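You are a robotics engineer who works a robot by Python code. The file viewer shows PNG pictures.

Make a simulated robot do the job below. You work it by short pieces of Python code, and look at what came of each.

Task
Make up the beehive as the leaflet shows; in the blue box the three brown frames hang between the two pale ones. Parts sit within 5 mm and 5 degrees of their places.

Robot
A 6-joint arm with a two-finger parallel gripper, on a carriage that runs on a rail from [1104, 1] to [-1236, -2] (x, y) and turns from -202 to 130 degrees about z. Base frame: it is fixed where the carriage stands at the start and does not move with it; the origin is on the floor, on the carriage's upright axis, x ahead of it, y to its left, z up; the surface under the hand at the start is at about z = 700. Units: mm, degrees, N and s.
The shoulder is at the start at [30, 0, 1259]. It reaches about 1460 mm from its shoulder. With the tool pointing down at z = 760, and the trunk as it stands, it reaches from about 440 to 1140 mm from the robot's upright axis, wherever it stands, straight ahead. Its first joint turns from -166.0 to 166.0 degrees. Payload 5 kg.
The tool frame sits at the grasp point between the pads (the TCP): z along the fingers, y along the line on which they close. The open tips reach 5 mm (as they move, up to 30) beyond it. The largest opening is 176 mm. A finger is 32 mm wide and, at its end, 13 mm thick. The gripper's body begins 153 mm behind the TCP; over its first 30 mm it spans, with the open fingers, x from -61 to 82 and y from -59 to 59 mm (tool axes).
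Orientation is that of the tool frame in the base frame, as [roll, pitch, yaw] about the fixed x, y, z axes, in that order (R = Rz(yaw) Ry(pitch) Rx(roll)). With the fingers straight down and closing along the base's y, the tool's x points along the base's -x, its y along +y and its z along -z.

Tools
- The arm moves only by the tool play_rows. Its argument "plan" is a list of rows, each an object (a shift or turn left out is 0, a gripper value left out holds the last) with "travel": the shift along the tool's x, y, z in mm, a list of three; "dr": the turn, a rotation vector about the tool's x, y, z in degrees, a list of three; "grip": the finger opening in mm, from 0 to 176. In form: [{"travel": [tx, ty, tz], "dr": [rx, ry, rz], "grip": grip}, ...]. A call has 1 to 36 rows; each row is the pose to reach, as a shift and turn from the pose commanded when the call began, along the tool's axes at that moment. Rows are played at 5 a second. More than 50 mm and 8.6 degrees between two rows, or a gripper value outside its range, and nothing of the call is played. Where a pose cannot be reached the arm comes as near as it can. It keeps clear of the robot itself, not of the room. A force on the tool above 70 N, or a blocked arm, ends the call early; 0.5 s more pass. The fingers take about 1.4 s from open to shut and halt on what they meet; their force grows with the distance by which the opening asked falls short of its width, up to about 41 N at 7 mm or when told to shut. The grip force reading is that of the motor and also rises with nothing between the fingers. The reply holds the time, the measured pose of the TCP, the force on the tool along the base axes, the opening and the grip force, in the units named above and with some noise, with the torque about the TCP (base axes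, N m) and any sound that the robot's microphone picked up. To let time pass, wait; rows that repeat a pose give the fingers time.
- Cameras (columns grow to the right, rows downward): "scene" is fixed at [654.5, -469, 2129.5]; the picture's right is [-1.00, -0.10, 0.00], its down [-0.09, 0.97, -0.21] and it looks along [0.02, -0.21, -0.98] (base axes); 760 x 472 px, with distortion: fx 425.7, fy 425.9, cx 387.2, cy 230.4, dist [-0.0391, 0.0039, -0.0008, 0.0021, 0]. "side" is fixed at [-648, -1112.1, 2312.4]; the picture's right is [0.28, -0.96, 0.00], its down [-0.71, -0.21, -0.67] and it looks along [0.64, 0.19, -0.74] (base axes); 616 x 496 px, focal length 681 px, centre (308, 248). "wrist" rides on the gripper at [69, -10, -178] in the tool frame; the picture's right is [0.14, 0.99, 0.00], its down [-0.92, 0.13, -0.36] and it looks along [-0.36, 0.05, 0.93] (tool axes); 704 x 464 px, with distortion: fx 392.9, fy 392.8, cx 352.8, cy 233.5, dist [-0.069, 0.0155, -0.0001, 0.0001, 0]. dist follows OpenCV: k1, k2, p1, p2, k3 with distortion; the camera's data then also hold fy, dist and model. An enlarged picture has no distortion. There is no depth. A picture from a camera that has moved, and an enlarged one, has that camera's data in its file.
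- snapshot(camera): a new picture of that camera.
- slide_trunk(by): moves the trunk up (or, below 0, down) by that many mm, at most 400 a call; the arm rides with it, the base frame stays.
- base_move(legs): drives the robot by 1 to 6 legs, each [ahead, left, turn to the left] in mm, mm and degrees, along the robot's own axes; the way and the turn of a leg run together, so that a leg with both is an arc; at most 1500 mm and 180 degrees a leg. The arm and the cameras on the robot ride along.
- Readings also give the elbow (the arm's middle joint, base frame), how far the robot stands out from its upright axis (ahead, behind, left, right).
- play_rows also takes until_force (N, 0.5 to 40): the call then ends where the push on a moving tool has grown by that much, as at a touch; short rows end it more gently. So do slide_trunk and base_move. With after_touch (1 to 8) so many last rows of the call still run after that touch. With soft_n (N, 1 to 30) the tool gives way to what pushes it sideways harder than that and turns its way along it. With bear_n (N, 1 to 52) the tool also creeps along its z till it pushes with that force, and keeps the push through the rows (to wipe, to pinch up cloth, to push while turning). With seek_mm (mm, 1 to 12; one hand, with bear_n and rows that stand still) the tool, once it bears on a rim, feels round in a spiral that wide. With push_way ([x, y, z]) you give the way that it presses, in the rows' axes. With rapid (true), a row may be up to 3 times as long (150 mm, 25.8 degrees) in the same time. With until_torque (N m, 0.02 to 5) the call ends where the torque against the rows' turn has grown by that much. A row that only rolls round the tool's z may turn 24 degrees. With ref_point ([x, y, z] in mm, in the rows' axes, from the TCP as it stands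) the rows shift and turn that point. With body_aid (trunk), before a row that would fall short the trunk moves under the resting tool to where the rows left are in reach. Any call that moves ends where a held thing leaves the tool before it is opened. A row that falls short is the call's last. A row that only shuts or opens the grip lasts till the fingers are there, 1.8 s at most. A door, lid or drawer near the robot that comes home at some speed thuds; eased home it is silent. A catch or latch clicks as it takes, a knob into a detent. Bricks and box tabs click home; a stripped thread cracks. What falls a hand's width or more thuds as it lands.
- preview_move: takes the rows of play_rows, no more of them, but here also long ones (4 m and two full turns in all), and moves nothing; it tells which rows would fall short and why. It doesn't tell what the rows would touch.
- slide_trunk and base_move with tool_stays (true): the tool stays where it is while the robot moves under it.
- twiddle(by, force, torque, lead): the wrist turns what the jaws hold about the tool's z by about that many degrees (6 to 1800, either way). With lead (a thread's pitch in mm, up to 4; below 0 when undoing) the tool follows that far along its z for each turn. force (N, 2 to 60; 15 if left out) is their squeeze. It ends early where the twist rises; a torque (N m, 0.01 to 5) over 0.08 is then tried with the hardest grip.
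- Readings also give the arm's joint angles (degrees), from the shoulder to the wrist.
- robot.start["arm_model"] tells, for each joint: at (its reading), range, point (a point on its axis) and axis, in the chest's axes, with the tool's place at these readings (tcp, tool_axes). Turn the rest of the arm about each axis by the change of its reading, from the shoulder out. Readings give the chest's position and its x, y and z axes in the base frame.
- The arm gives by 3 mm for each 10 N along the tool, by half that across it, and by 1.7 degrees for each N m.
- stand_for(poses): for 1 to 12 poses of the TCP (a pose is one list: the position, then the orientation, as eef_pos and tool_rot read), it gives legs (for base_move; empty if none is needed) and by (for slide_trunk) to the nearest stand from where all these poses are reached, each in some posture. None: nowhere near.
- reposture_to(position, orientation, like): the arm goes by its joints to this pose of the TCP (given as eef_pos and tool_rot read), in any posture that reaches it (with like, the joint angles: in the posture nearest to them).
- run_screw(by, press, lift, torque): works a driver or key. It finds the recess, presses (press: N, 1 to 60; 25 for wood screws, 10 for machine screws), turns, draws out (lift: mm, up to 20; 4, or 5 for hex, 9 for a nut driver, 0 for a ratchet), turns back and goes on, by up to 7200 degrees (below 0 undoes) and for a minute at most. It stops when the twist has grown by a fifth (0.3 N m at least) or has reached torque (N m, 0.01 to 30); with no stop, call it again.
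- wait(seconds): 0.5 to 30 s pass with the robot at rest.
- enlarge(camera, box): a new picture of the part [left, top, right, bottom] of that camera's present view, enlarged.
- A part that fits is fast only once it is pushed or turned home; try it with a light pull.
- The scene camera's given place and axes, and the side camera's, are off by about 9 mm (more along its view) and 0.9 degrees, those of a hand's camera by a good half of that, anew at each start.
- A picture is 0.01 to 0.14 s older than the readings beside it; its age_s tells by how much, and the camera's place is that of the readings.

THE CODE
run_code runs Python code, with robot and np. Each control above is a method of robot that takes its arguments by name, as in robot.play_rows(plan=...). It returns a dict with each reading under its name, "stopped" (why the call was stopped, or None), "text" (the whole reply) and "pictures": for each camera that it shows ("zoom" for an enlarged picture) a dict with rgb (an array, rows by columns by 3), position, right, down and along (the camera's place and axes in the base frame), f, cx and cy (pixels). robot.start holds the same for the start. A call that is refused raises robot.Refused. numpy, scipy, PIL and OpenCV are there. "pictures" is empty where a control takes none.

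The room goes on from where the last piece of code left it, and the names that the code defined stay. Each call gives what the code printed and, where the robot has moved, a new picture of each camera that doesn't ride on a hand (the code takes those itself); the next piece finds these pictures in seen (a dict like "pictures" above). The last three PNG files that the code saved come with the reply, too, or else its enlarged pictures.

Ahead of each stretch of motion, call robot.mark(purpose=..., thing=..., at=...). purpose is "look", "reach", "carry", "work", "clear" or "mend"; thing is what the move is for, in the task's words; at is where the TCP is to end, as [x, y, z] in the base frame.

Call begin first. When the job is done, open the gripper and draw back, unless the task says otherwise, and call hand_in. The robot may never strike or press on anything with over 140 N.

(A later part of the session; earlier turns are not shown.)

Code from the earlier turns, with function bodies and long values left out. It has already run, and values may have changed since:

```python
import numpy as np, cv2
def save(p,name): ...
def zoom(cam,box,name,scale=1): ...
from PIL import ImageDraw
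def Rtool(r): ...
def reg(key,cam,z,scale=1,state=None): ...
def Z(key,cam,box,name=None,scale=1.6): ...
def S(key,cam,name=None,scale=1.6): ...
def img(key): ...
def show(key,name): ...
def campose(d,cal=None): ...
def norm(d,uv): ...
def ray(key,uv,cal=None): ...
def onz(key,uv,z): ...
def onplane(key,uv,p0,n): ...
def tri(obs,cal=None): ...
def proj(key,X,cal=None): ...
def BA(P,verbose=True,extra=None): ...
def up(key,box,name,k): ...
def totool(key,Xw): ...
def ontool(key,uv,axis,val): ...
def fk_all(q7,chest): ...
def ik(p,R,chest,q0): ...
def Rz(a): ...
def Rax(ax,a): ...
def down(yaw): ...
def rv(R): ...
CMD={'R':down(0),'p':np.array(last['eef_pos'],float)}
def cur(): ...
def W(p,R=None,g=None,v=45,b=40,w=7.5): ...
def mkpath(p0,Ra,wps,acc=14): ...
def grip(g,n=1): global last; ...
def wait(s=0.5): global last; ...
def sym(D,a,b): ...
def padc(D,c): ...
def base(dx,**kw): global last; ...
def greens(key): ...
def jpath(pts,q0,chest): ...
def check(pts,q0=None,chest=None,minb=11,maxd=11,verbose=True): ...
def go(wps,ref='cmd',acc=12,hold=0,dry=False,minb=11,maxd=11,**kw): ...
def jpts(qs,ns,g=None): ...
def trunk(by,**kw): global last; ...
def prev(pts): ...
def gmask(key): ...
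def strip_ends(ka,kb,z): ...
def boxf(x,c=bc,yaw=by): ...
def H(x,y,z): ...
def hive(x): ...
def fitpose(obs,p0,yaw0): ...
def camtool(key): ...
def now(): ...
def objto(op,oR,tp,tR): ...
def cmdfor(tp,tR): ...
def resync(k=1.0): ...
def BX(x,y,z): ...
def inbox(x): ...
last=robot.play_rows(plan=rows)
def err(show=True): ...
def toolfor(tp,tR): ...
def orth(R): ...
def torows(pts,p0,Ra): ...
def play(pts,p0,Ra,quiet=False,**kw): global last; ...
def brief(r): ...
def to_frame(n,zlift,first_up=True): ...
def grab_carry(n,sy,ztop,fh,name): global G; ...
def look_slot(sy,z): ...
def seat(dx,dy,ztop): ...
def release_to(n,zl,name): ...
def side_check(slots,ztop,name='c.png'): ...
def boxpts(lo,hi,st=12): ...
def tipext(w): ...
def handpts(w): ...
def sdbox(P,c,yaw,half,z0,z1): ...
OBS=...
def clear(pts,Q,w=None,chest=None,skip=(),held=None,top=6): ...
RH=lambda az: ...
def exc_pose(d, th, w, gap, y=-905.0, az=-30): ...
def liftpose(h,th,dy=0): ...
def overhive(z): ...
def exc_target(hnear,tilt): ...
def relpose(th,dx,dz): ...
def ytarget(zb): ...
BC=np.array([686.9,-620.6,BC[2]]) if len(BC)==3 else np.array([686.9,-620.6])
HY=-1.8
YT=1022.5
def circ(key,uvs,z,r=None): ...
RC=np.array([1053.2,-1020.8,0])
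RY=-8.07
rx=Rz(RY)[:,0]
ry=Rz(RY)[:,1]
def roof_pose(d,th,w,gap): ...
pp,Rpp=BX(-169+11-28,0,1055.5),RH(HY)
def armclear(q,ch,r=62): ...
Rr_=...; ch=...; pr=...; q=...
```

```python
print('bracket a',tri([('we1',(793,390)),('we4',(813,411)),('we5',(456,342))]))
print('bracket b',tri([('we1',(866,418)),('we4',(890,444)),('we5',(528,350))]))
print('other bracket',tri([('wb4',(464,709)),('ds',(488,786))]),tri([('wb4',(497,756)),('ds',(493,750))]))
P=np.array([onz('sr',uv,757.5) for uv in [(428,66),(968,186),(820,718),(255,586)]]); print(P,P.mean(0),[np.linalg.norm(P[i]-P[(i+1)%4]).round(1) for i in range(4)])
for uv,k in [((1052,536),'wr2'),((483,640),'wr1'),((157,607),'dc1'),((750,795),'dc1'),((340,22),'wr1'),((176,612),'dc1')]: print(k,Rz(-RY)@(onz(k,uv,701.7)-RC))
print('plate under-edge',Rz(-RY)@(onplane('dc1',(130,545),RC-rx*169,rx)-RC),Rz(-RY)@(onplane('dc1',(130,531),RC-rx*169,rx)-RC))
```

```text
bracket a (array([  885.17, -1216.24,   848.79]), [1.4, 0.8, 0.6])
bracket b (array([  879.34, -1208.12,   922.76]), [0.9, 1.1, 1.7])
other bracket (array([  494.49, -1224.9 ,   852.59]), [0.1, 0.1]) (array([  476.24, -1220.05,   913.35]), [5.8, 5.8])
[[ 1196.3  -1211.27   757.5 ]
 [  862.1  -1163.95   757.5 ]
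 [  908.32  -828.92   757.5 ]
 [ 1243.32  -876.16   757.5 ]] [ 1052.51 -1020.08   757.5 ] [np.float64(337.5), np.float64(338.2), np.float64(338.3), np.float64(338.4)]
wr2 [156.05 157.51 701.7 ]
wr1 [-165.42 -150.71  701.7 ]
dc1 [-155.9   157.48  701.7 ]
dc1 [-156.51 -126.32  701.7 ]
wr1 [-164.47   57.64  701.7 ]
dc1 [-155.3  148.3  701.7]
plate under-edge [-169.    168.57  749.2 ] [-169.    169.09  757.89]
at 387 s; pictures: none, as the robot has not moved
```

```python
RC=np.array([1052.7,-1020.3,0]); OBS['shelf']=([696,-1234],0,[240,111],928,948); OBS['bracket']=([893,-1280],0,[12,68],848,930); OBS['roof']=(RC[:2],RY,[169,169],748,757.5)
OV=12.3; TP=9.5; ZU=757.5-TP
def inroof(phi):
    # tool pose in the roof's frame (origin: centre of the skirt's foot), lower tip against the skirt
    f=np.radians(phi); w=(TP+OV*np.tan(f))/np.cos(f); R=Rax([0,1,0],phi)@RH(0)
    tip=np.array([-169+OV,0,ZU-701.7-OV*np.tan(f)]); return tip+R[:,1]*w/2-R[:,2]*tipext(w),R,w
def rooftilt(al):
    R=Rz(RY)@Rax([0,1,0],al); piv=RC+[0,0,701.7]+rx*156.5; return piv-R@[156.5,0,0],R
def toolat(al,phi):
    p,R=rooftilt(al); a,B,w=inroof(phi); return p+R@a,R@B
roofpts=np.vstack([boxpts([-169,-169,46],[169,169,56],20),boxpts([-156.5,-156.5,0],[156.5,156.5,46],20)])
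def toolfor(p,R):
    a,B,w=inroof(0); return p+R@a,R@B
for tz in (0,150,200):
    ch=np.array([741.3,1.6,1037.1+tz]); q=[103,70,0,70,70,60,-40]; out=[]
    for al,phi in [(0,45),(3,40),(7,33),(12,23),(18,12),(25,0)]:
        p,R=toolat(al,phi); q,e=ik(p,R,ch,q); out.append((al,round(armclear(q,ch,55)),round(q[3]),round(q[5])))
    print(tz,out); out=[]
    for pos,al in [(RC+[0,60,850],25),(RC+[-20,150,1100],25),(BX(0,0,1130),20),(BX(0,0,1060),0),(BX(0,0,1004),0),(BX(0,0,1004),-4)]:
        p,R=toolfor(pos,Rz(HY)@Rax([0,1,0],al)); q,e=ik(p,R,ch,q); out.append((round(armclear(q,ch,55)),round(q[3]),round(q[5]),round(e,1)))
    print('   ',out)
print(toolat(0,45),inroof(45)[2])
```

```text
0 [(0, 30, 70, 60), (3, 33, 70, 62), (7, 37, 70, 64), (12, 38, 70, 68), (18, 41, 70, 71), (25, 46, 70, 74)]
    [(96, 72, 81, np.float64(0.0)), (272, 77, 88, np.float64(0.0)), (380, 87, 111, np.float64(0.0)), (283, 92, 115, np.float64(7.6)), (263, 92, 114, np.float64(0.0)), (255, 92, 115, np.float64(6.8))]
150 [(0, 49, 67, 57), (3, 54, 67, 58), (7, 58, 67, 61), (12, 59, 67, 65), (18, 62, 68, 68), (25, 66, 68, 72)]
    [(113, 72, 77, np.float64(0.0)), (272, 85, 82, np.float64(0.0)), (388, 94, 101, np.float64(0.0)), (304, 91, 110, np.float64(0.0)), (286, 90, 108, np.float64(0.0)), (277, 89, 111, np.float64(0.0))]
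200 [(0, 54, 64, 56), (3, 58, 65, 58), (7, 63, 65, 60), (12, 63, 65, 64), (18, 66, 66, 68), (25, 70, 66, 71)]
    [(117, 71, 76, np.float64(0.0)), (272, 86, 80, np.float64(0.0)), (388, 96, 98, np.float64(0.0)), (308, 90, 109, np.float64(0.0)), (290, 89, 107, np.float64(0.0)), (282, 87, 110, np.float64(0.0))]
(array([ 887.81, -996.92,  767.34]), array([[ 0.14,  0.7 ,  0.7 ],
       [ 0.99, -0.1 , -0.1 ],
       [ 0.  ,  0.71, -0.71]])) 30.829855659733465
at 387 s; pictures: none, as the robot has not moved
```

```python
robot.mark(purpose='clear',thing='red plug',at=list(CMD['p']+[0,0,190]))
grip(50); trunk(190); err()
Z('dp6','side',[250,150,300,195],'b.png',1.8); S('wp6','wrist','a.png',1.7)
TH=40
pg,Rg=toolat(0,TH); pre=pg-Rg[:,2]*34; c=CMD['p'].copy()
wp=[W([740,-830,1150],Rax(ry,-25)@down(-55),g=42,v=42,w=6.5,b=70),W(pg-Rg[:,2]*110+[0,0,60],Rg,v=42,w=6.5,b=40),W(pre,Rg,v=28)]
pts,Q=go(wp+[W(pg,Rg,v=6)],dry=True); print(Q[::3].round(0)); clear(pts,Q,50,skip=(('tips','roof'),),top=8); prev(pts); print([round(armclear(q,np.array(last['chest position']),55)) for q in Q])
```

```text
t 388.0 pos [680.3, -618.8, 1065.3] rot [-179.9, 12.1, -179.9] F [-0.4, -0.2, -0.8] T [0.01, 0.02, 0.0] w 49.5 gf 0.1 stop  ['mean force: [0.09, -0.09, 0.01]']
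t 390.9 pos [680.7, -618.6, 1254.1] rot [-179.9, 12.1, -179.9] F [0.2, -0.3, 0.5] T [-0.08, 0.02, 0.0] w 49.5 gf 0.1 stop  
[740.1, -0.2, 1226.1] [-194.0, 156.0]
cmd [ 678.75 -621.73 1254.4 ]
err [ 2.17  3.36 -0.37] [-0.08 -0.1   0.11]
check True 29 rows; min bend 56.4 max step [0.8 4.  0.  3.3 3.6 1.1 5.4] err 0.0 end [ 98.  78.   0.  64.  62.  60. -44.] elbow range 64.0 109.0
[[ 104.   18.    0.  109.   14.   56. -112.]
 [ 104.   24.    0.  104.   18.   57.  -99.]
 [ 103.   31.    0.   98.   24.   58.  -83.]
 [ 102.   38.    0.   92.   30.   57.  -67.]
 [ 103.   48.    0.   84.   40.   60.  -57.]
 [ 103.   60.    0.   75.   50.   63.  -48.]
 [ 102.   70.    0.   68.   58.   64.  -42.]
 [ 100.   75.    0.   66.   61.   61.  -44.]
 [  99.   76.    0.   65.   62.   60.  -44.]
 [  98.   77.    0.   64.   62.   60.  -44.]]
[((19.4, 28), ('tips', 'table')), ((29.3, 28), ('fore', 'hive')), ((29.7, 28), ('knuckles', 'roof')), ((31.3, 25), ('knuckles', 'stand2')), ((36.6, 28), ('knuckles', 'table')), ((43.8, 28), ('knuckles', 'stand3')), ((50.8, 22), ('tips', 'stand2')), ((64.2, 22), ('tips', 'stand3'))]
every row is in reach
[472, 465, 454, 440, 425, 411, 396, 381, 365, 345, 318, 285, 251, 219, 190, 165, 140, 117, 101, 86, 72, 59, 52, 49, 46, 44, 42, 40, 39]
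at 391 s; pictures: scene, side, b.png, a.png
```

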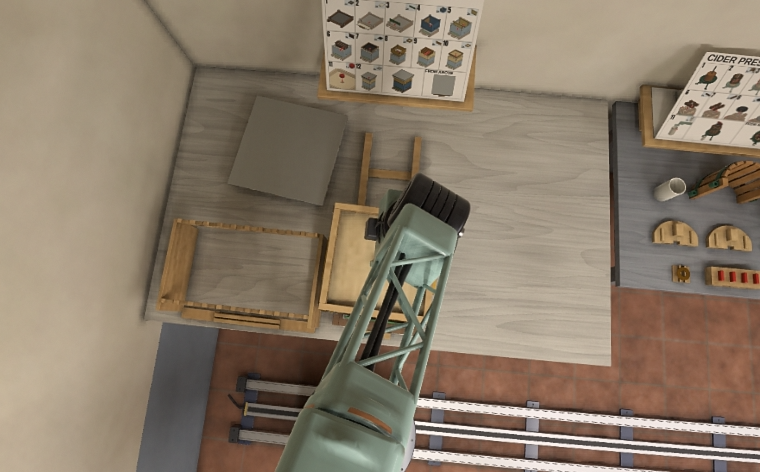

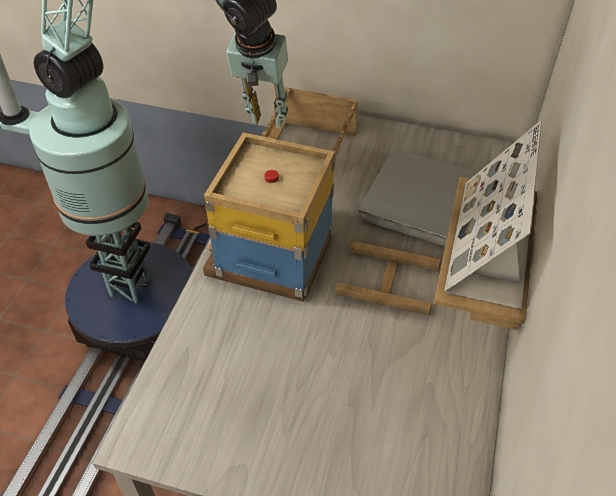

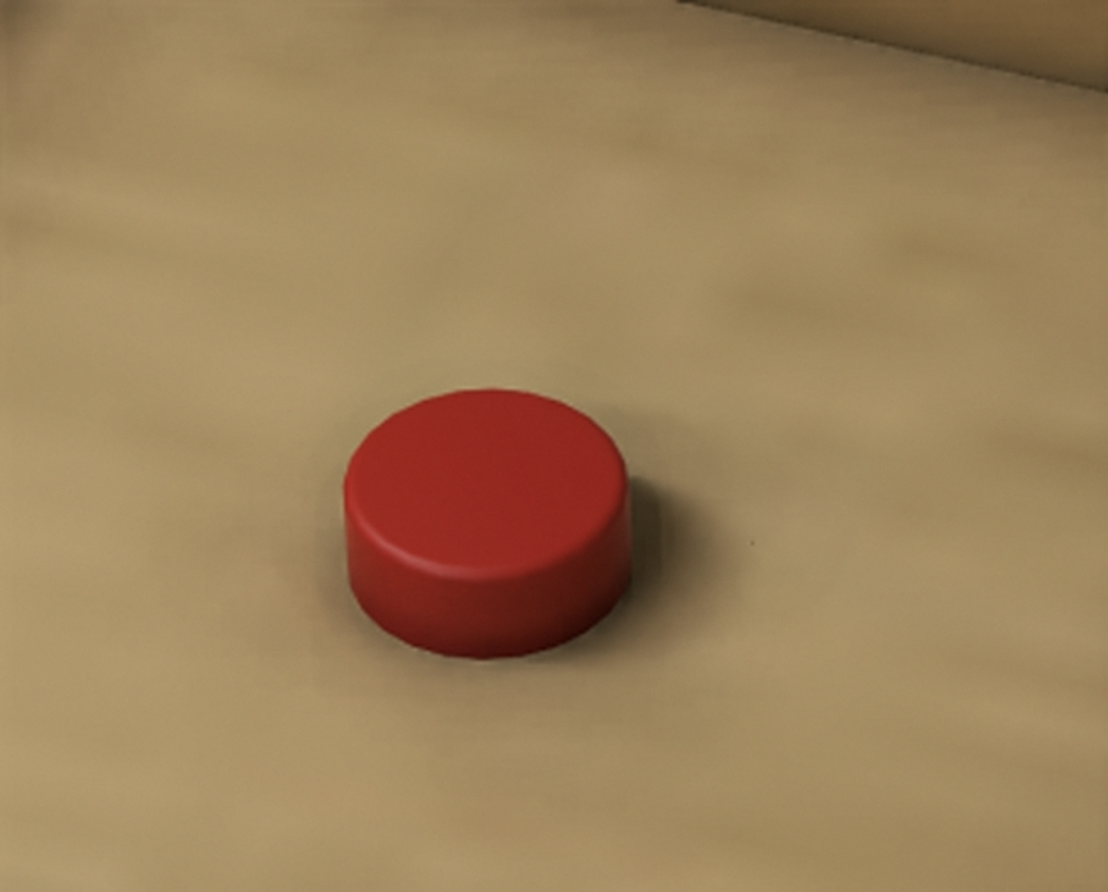

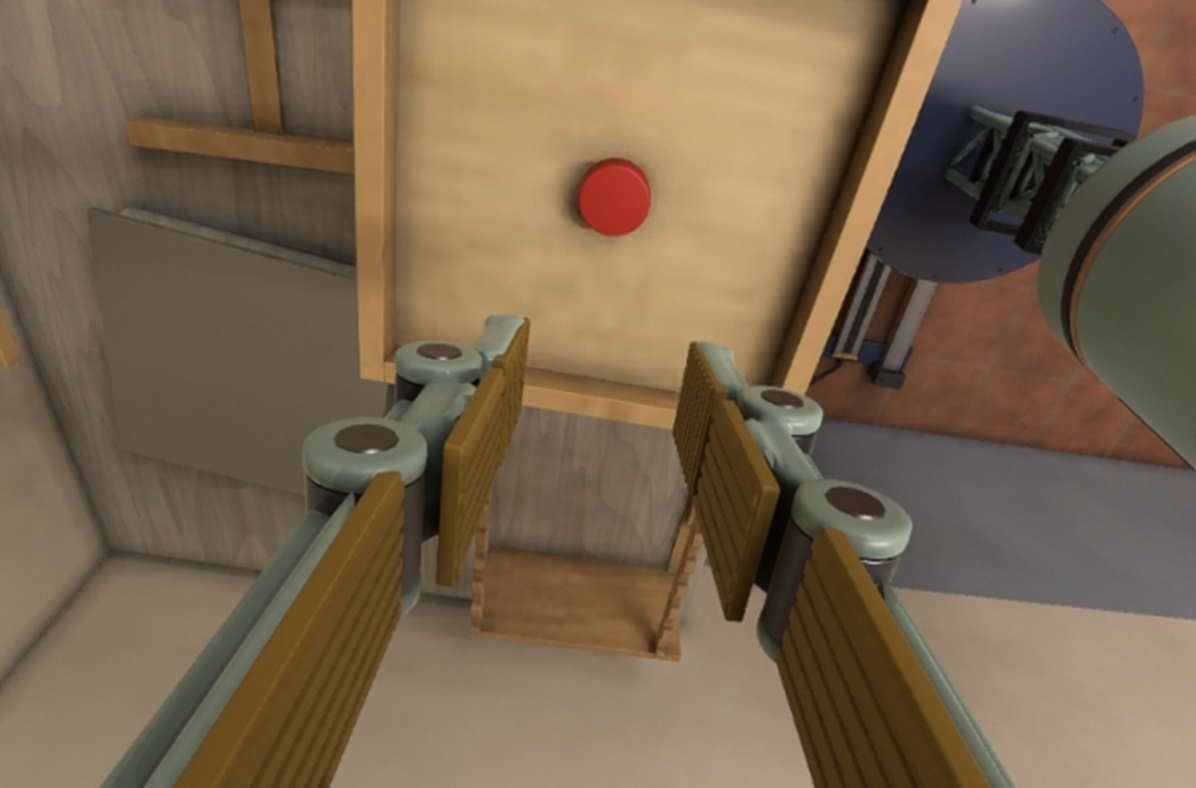

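```python
CMD['p']=CMD['p']+[1.6,2.4,0]
robot.mark(purpose='reach',thing='roof',at=list(pg))
go(wp,hold=1); err()
S('wq1','wrist',None,1.7); im=img('wq1'); dr=ImageDraw.Draw(im)
for yy in (-169,-60,40,80,120,169):
    for m in [(-169,yy,757.5),(-169,yy,ZU),(-156.5,yy*156.5/169,701.7)]:
        u,v=proj('wq1',RC+Rz(RY)@np.array(m))[0]; dr.line([u-4,v,u+4,v],fill=(255,0,0)); dr.line([u,v-4,u,v+4],fill=(255,0,0))
im.save('a.png'); Z('dq1','side',[340,170,470,275],'b.png',1.8); Z('sq1','scene',[290,125,390,200],'c.png',1.6)
```

```text
t 396.4 pos [858.7, -994.4, 790.0] rot [130.2, 0.0, 81.8] F [1.0, -0.5, -0.1] T [0.02, -0.03, 0.05] w 41.7 gf 0.1 stop  
err [ 1.08 -1.76  1.31] [-0.02  0.12 -0.1 ]
at 396 s; pictures: scene, side, a.png, b.png, c.png
```

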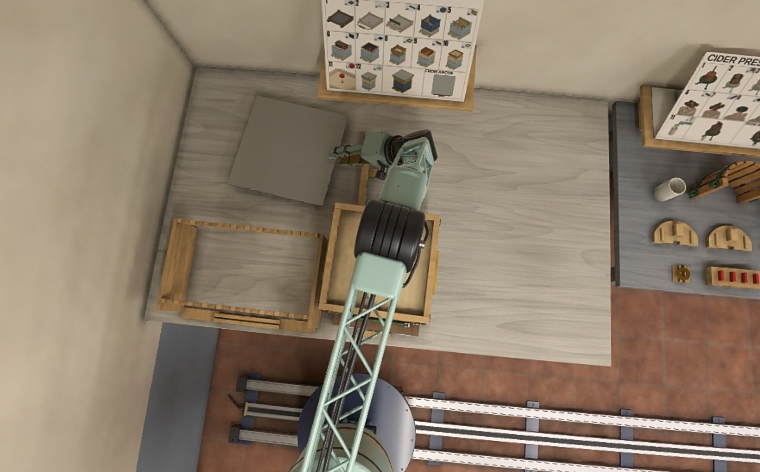

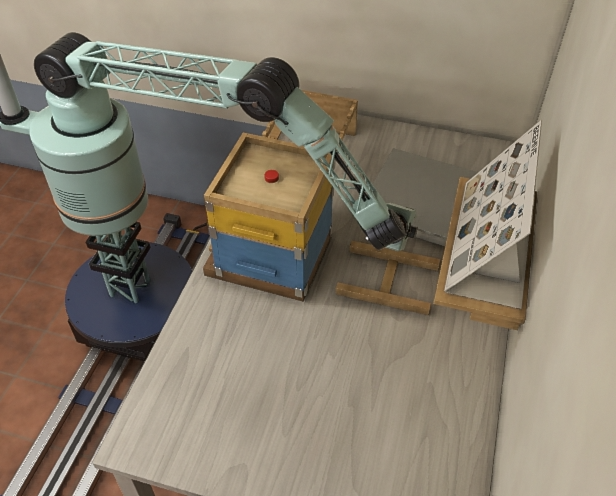

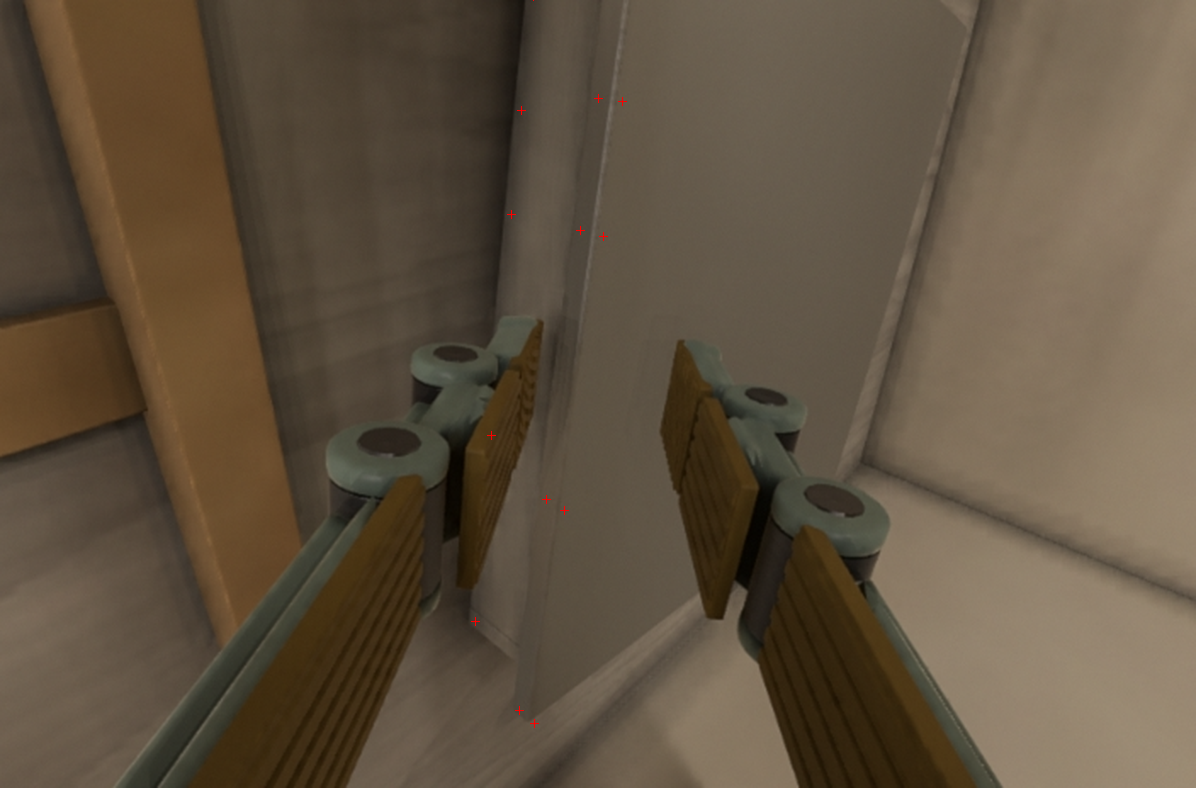

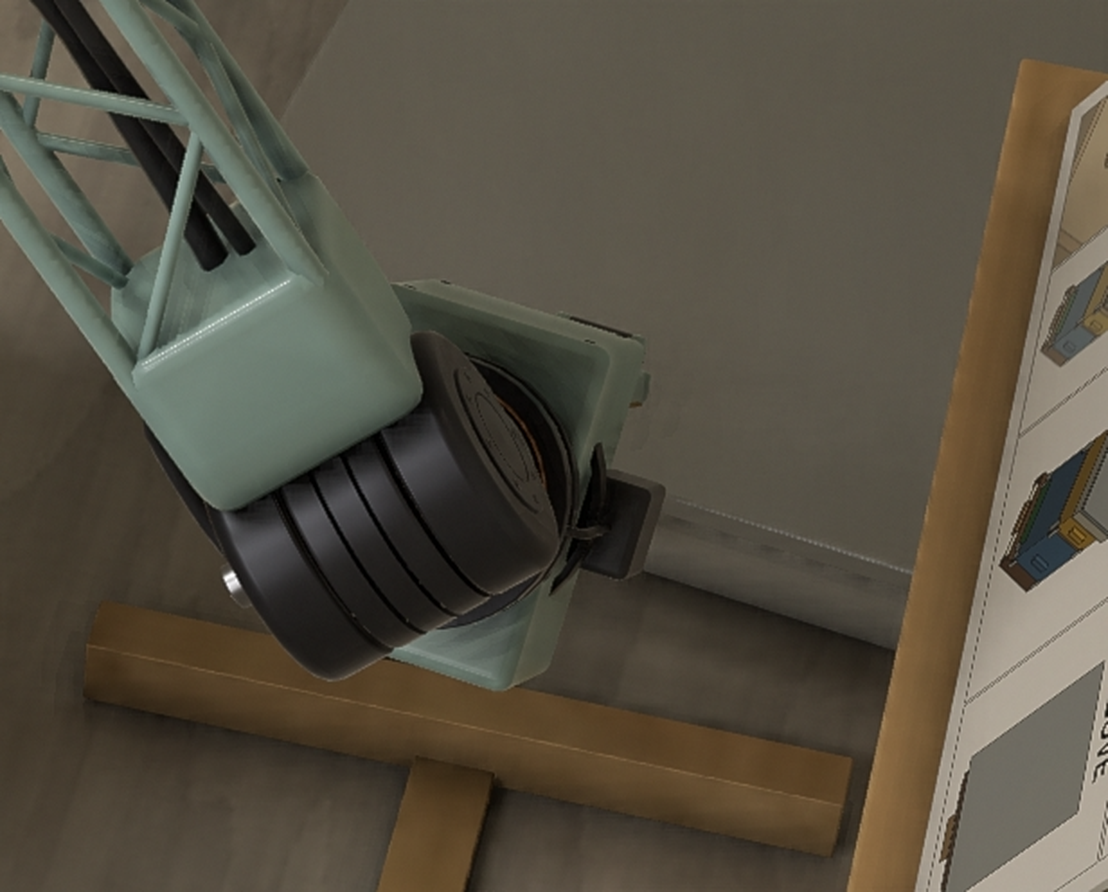

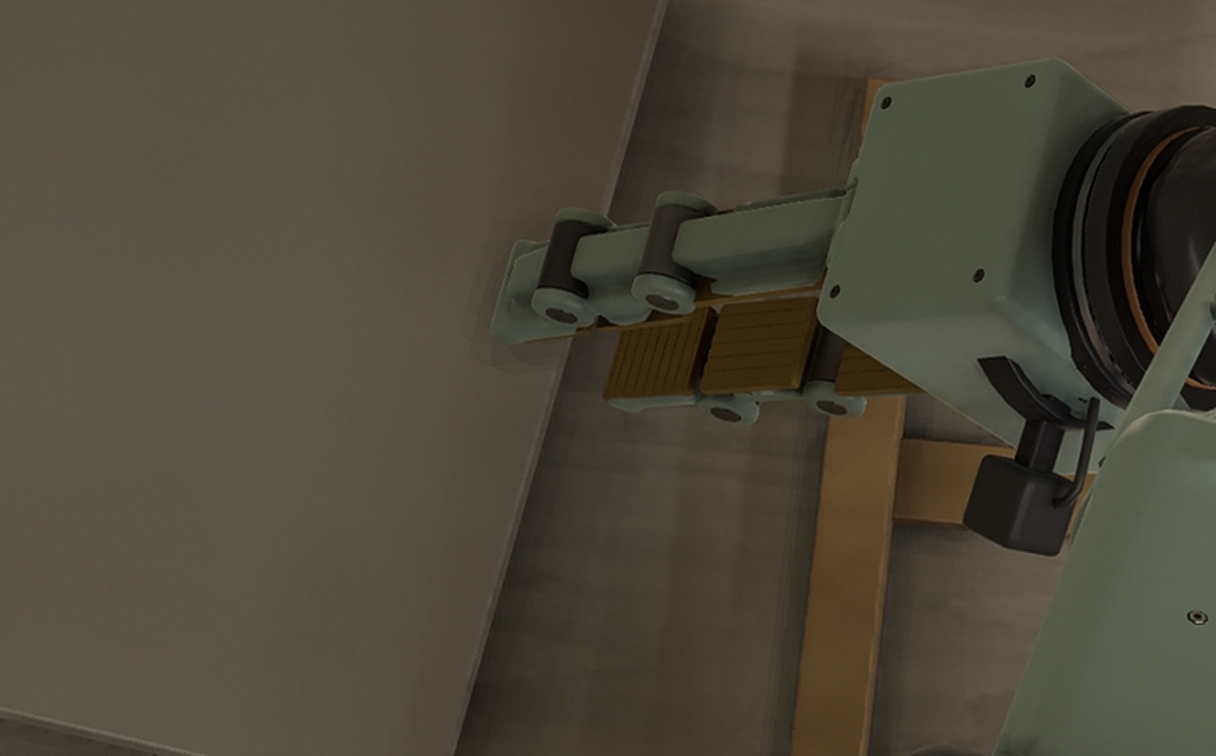

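```python
Z('wq2','wrist',[270,120,420,240],'a.png',1.7); Z('wq3','wrist',[255,335,375,435],'b.png',1.7)
```

```text
at 396 s; pictures: a.png, b.png
```

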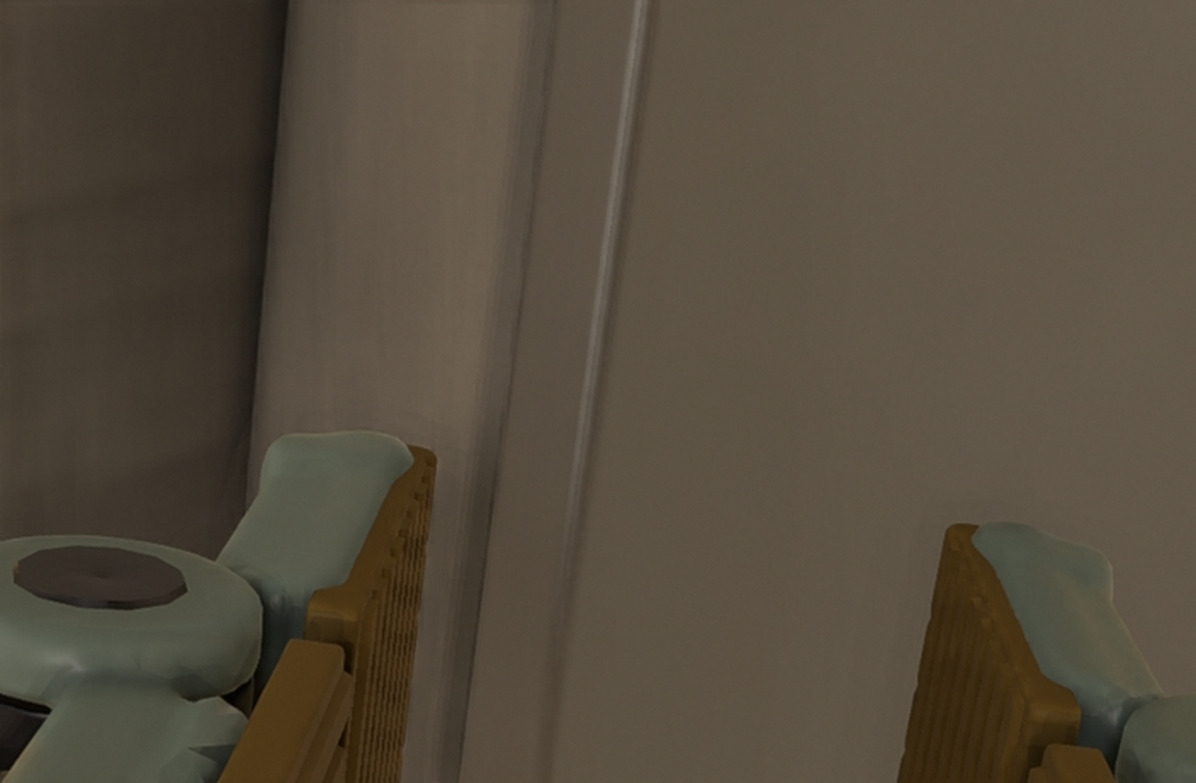

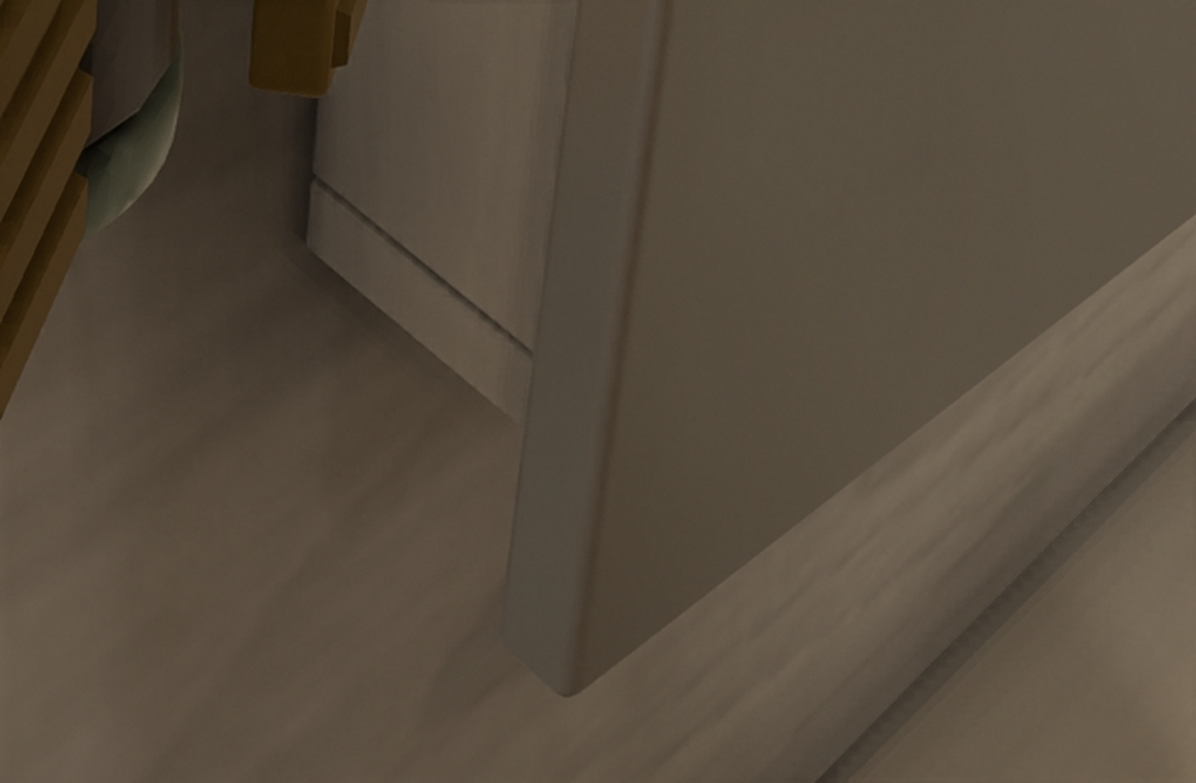

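```python
E0=RC-rx*169
for k,uv in [('wq2',(538,150)),('wq2',(625,150)),('wq2',(464,750)),('wq2',(555,750)),('wq3',(502,640)),('wq3',(570,700))]:
    X=onplane(k,uv,E0,rx); print(Rz(-RY)@(X-RC),totool(k,X))
for k,uv in [('wq2',(289,5)),('wq2',(251,420)),('wq3',(306,246)),('wq3',(313,177))]: print('foot',Rz(-RY)@(onz(k,uv,701.7-1.5)-RC))
print('pads',ontool('wq2',(436,460),2,29.7),ontool('wq2',(946,530),2,29.7))
a,B,w=inroof(40); print(w, B.T@(np.array([-169,0,ZU-701.7])-a), B.T@(np.array([-169,0,757.5-701.7])-a))
```

```text
[-169.     35.46  744.33] [ 37.11 -17.69  49.82]
[-169.     37.47  753.94] [ 39.12 -10.36  43.61]
[-169.    -20.39  744.33] [-18.74 -17.61  49.92]
[-169.    -16.29  755.29] [-14.64  -9.25  42.84]
[-169.   -171.43  744.43] [-169.78  -17.31   50.11]
[-169.   -171.27  754.19] [-169.62   -9.86   43.81]
foot [-158.47   40.08  700.2 ]
foot [-158.81   -1.85  700.2 ]
foot [-159.02 -157.67  700.2 ]
foot [-158.86 -148.42  700.2 ]
pads [ 14.46 -22.18  29.7 ] [14.6  19.88 29.7 ]
25.874380581339274 [  0.   -12.94  12.91] [ 0.   -5.66  6.8 ]
at 396 s; pictures: none, as the robot has not moved
```

```python
TP=10.0; ZU=757.5-TP
pg,Rg=toolat(0,TH); OFF=-1.0*Rg[:,1]+0.3*Rg[:,2]
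r=go([W(pg+OFF,Rg,v=6)],until_force=4,acc=4); err()
grip(0); err()
Z('wq4','wrist',[270,120,420,240],'a.png',1.7); Z('sq2','scene',[215,85,360,212],'b.png',1.6)
```

```text
t 398.3 pos [883.2, -996.7, 764.5] rot [130.1, -0.1, 82.0] F [0.0, -0.3, 0.0] T [0.02, 0.0, 0.0] w 41.7 gf 0.0 stop  
err [-0.57 -0.67  0.35] [0.08 0.09 0.03]
t 399.4 pos [883.0, -997.4, 764.5] rot [128.6, 0.0, 81.9] F [-2.2, 2.1, 0.0] T [-0.12, -0.83, 0.04] w 23.5 gf 40.6 stop  ['mean force: [-0.76, 0.52, -0.26]']
err [-1.24 -0.77 -0.33] [-0.22 -1.38 -0.04]
at 399 s; pictures: scene, side, a.png, b.png
```

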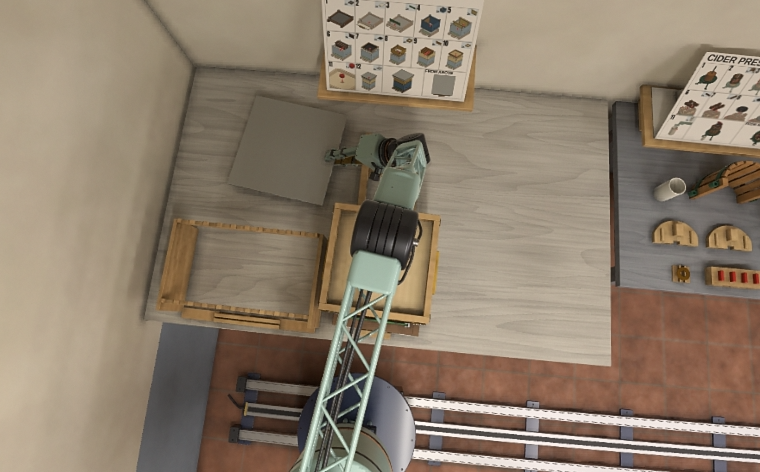

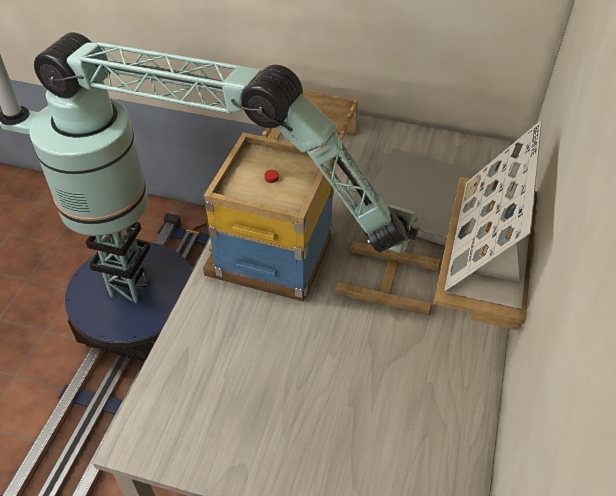

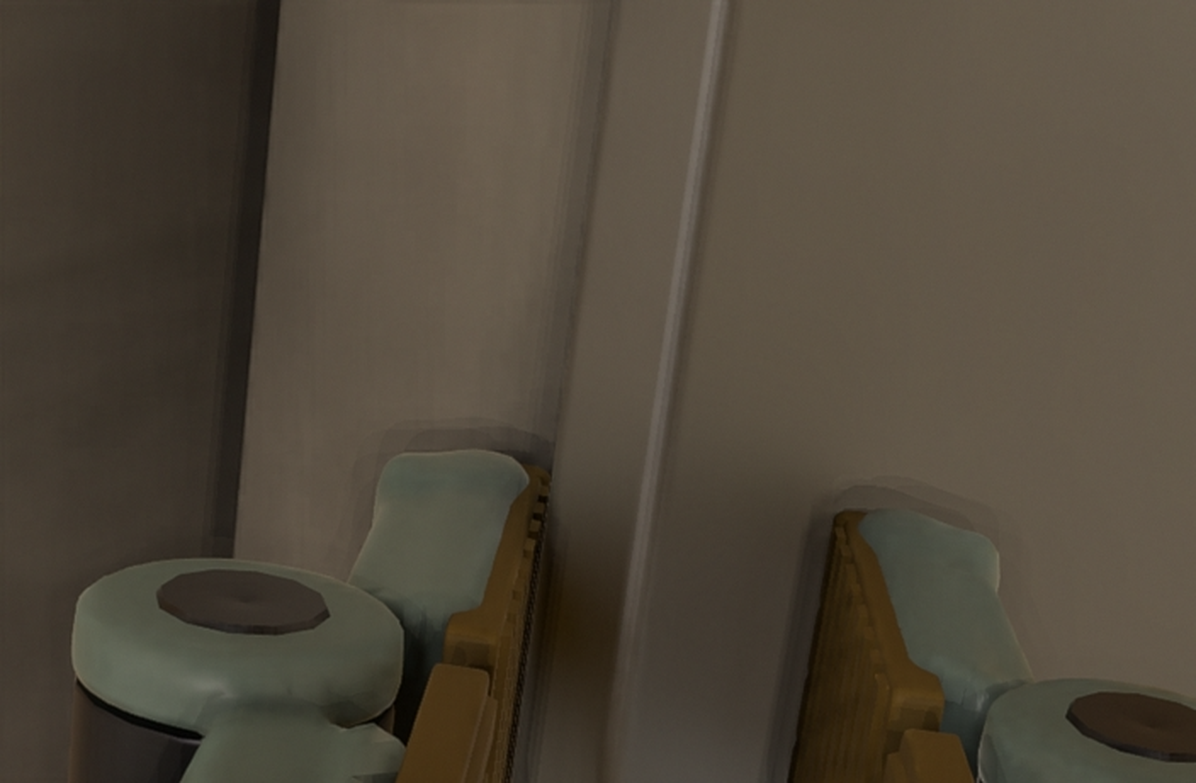

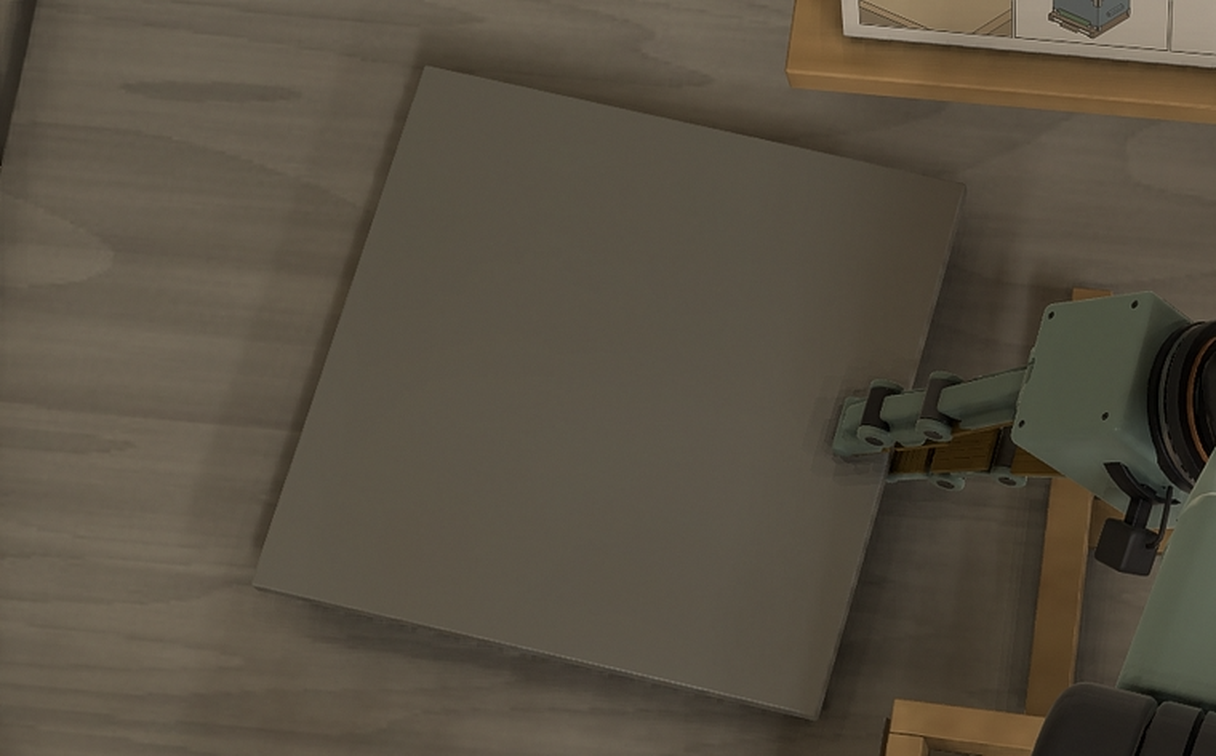

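```python
robot.mark(purpose='carry',thing='roof',at=list(toolfor(BX(0,0,1004.5),Rz(HY))[0]))
N=16; pts=[]
for i in range(1,N+1):
    t=i/N; s=t-np.sin(2*np.pi*t)/(2*np.pi)*0.8
    p,R=toolat(25*s,TH*(1-s)); pts.append((p+OFF*(1-s)+rx*2*s,R,None))
pts+=[pts[-1]]*2
ok,Q=check(pts); clear(pts,Q,20,skip=('roof',)); 
OBSs=OBS['shelf']; p,R=rooftilt(25); print('roof-shelf',sdbox(p+roofpts@R.T,np.array(OBSs[0]),*OBSs[1:]).min())
assert ok
play(pts,CMD['p'].copy(),CMD['R'].copy()); err()
Z('wq5','wrist',[270,120,420,240],'a.png',1.7); S('wq6','wrist','b.png',1.7)
```

```text
check True 18 rows; min bend 59.9 max step [0.2 0.5 0.  0.3 1.2 1.3 0.4] err 0.0 end [ 99.  74.   0.  67.  73.  71. -48.] elbow range 64.0 67.0
[((29.2, 0), ('fore', 'hive')), ((29.3, 0), ('tips', 'table')), ((43.2, 0), ('knuckles', 'stand2')), ((44.6, 0), ('knuckles', 'stand3')), ((46.3, 0), ('knuckles', 'table')), ((71.6, 0), ('tips', 'stand2'))]
roof-shelf 37.98451972934981
t 403.0 pos [924.3, -1002.9, 892.1] rot [115.4, 0.2, 82.0] F [-0.5, 1.0, -5.3] T [0.16, 0.3, -0.03] w 10.8 gf 40.3 stop  ['mean force: [-0.21, 0.02, -5.41]']
err [ 0.01 -1.02  0.48] [-0.15  0.43  0.01]
at 403 s; pictures: scene, side, a.png, b.png
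```

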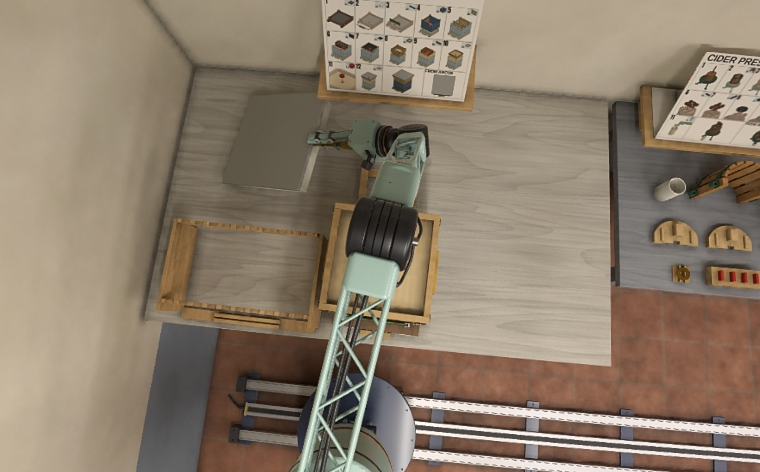

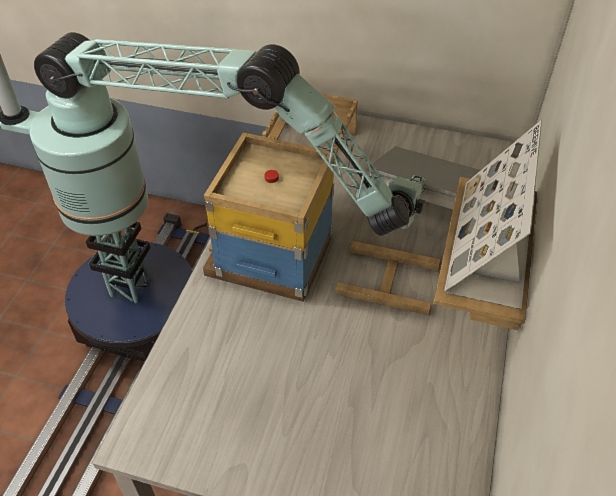

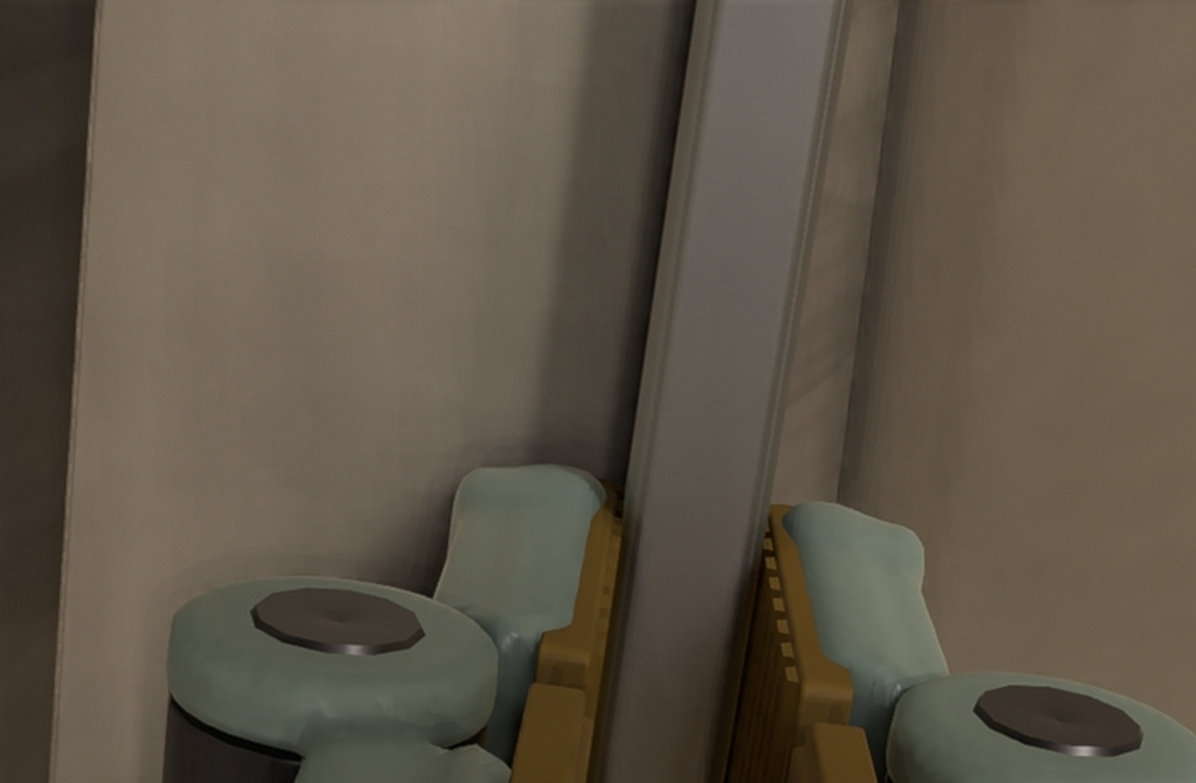

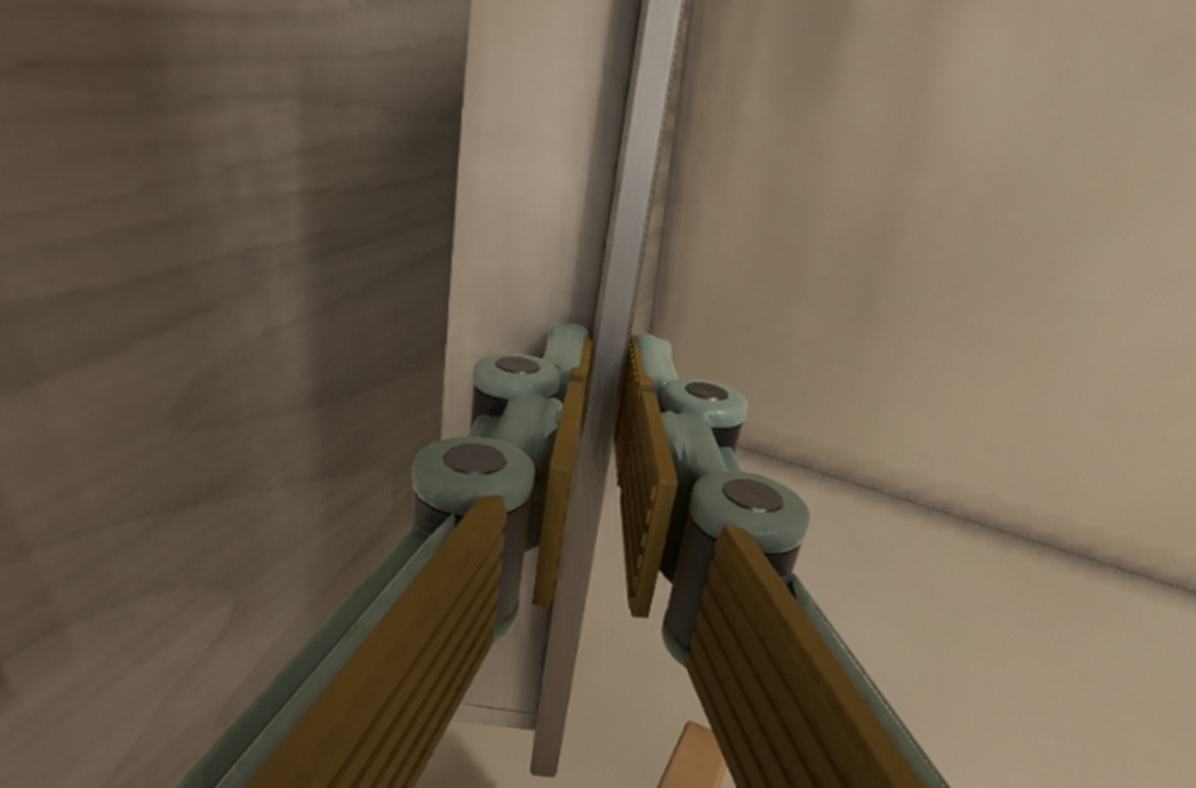

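```python
def turn(deg,n=4,hold=2,dz=0,dx=0):
    c=CMD['p'].copy(); Rc=CMD['R'].copy(); e=c+Rc[:,2]*22; ax=Rc[:,0]*[1,1,0]; ax/=np.linalg.norm(ax); pts=[]
    for i in range(1,n+1):
        t=i/n; s=t-np.sin(2*np.pi*t)/(2*np.pi)*0.8; D=Rax(ax,deg*s); pts.append((e+D@(c-e)+[0,0,dz*s]+rx*dx*s,D@Rc,None))
    pts+=[pts[-1]]*hold; ok,Q=check(pts,verbose=False); assert ok
    play(pts,c,Rc); err()
turn(-4)
Z('wq7','wrist',[270,120,420,240],'a.png',1.7); Z('dq7','side',[345,125,490,250],'b.png',1.8)
```

```text
t 404.3 pos [923.6, -1003.3, 889.4] rot [112.1, 0.1, 82.0] F [-0.6, 0.6, -6.4] T [0.09, 0.74, -0.02] w 11.4 gf 40.2 stop  ['mean force: [-0.79, 0.54, -5.99]']
err [-0.2  -0.52 -0.08] [0.02 1.02 0.05]
at 404 s; pictures: scene, side, a.png, b.png
```

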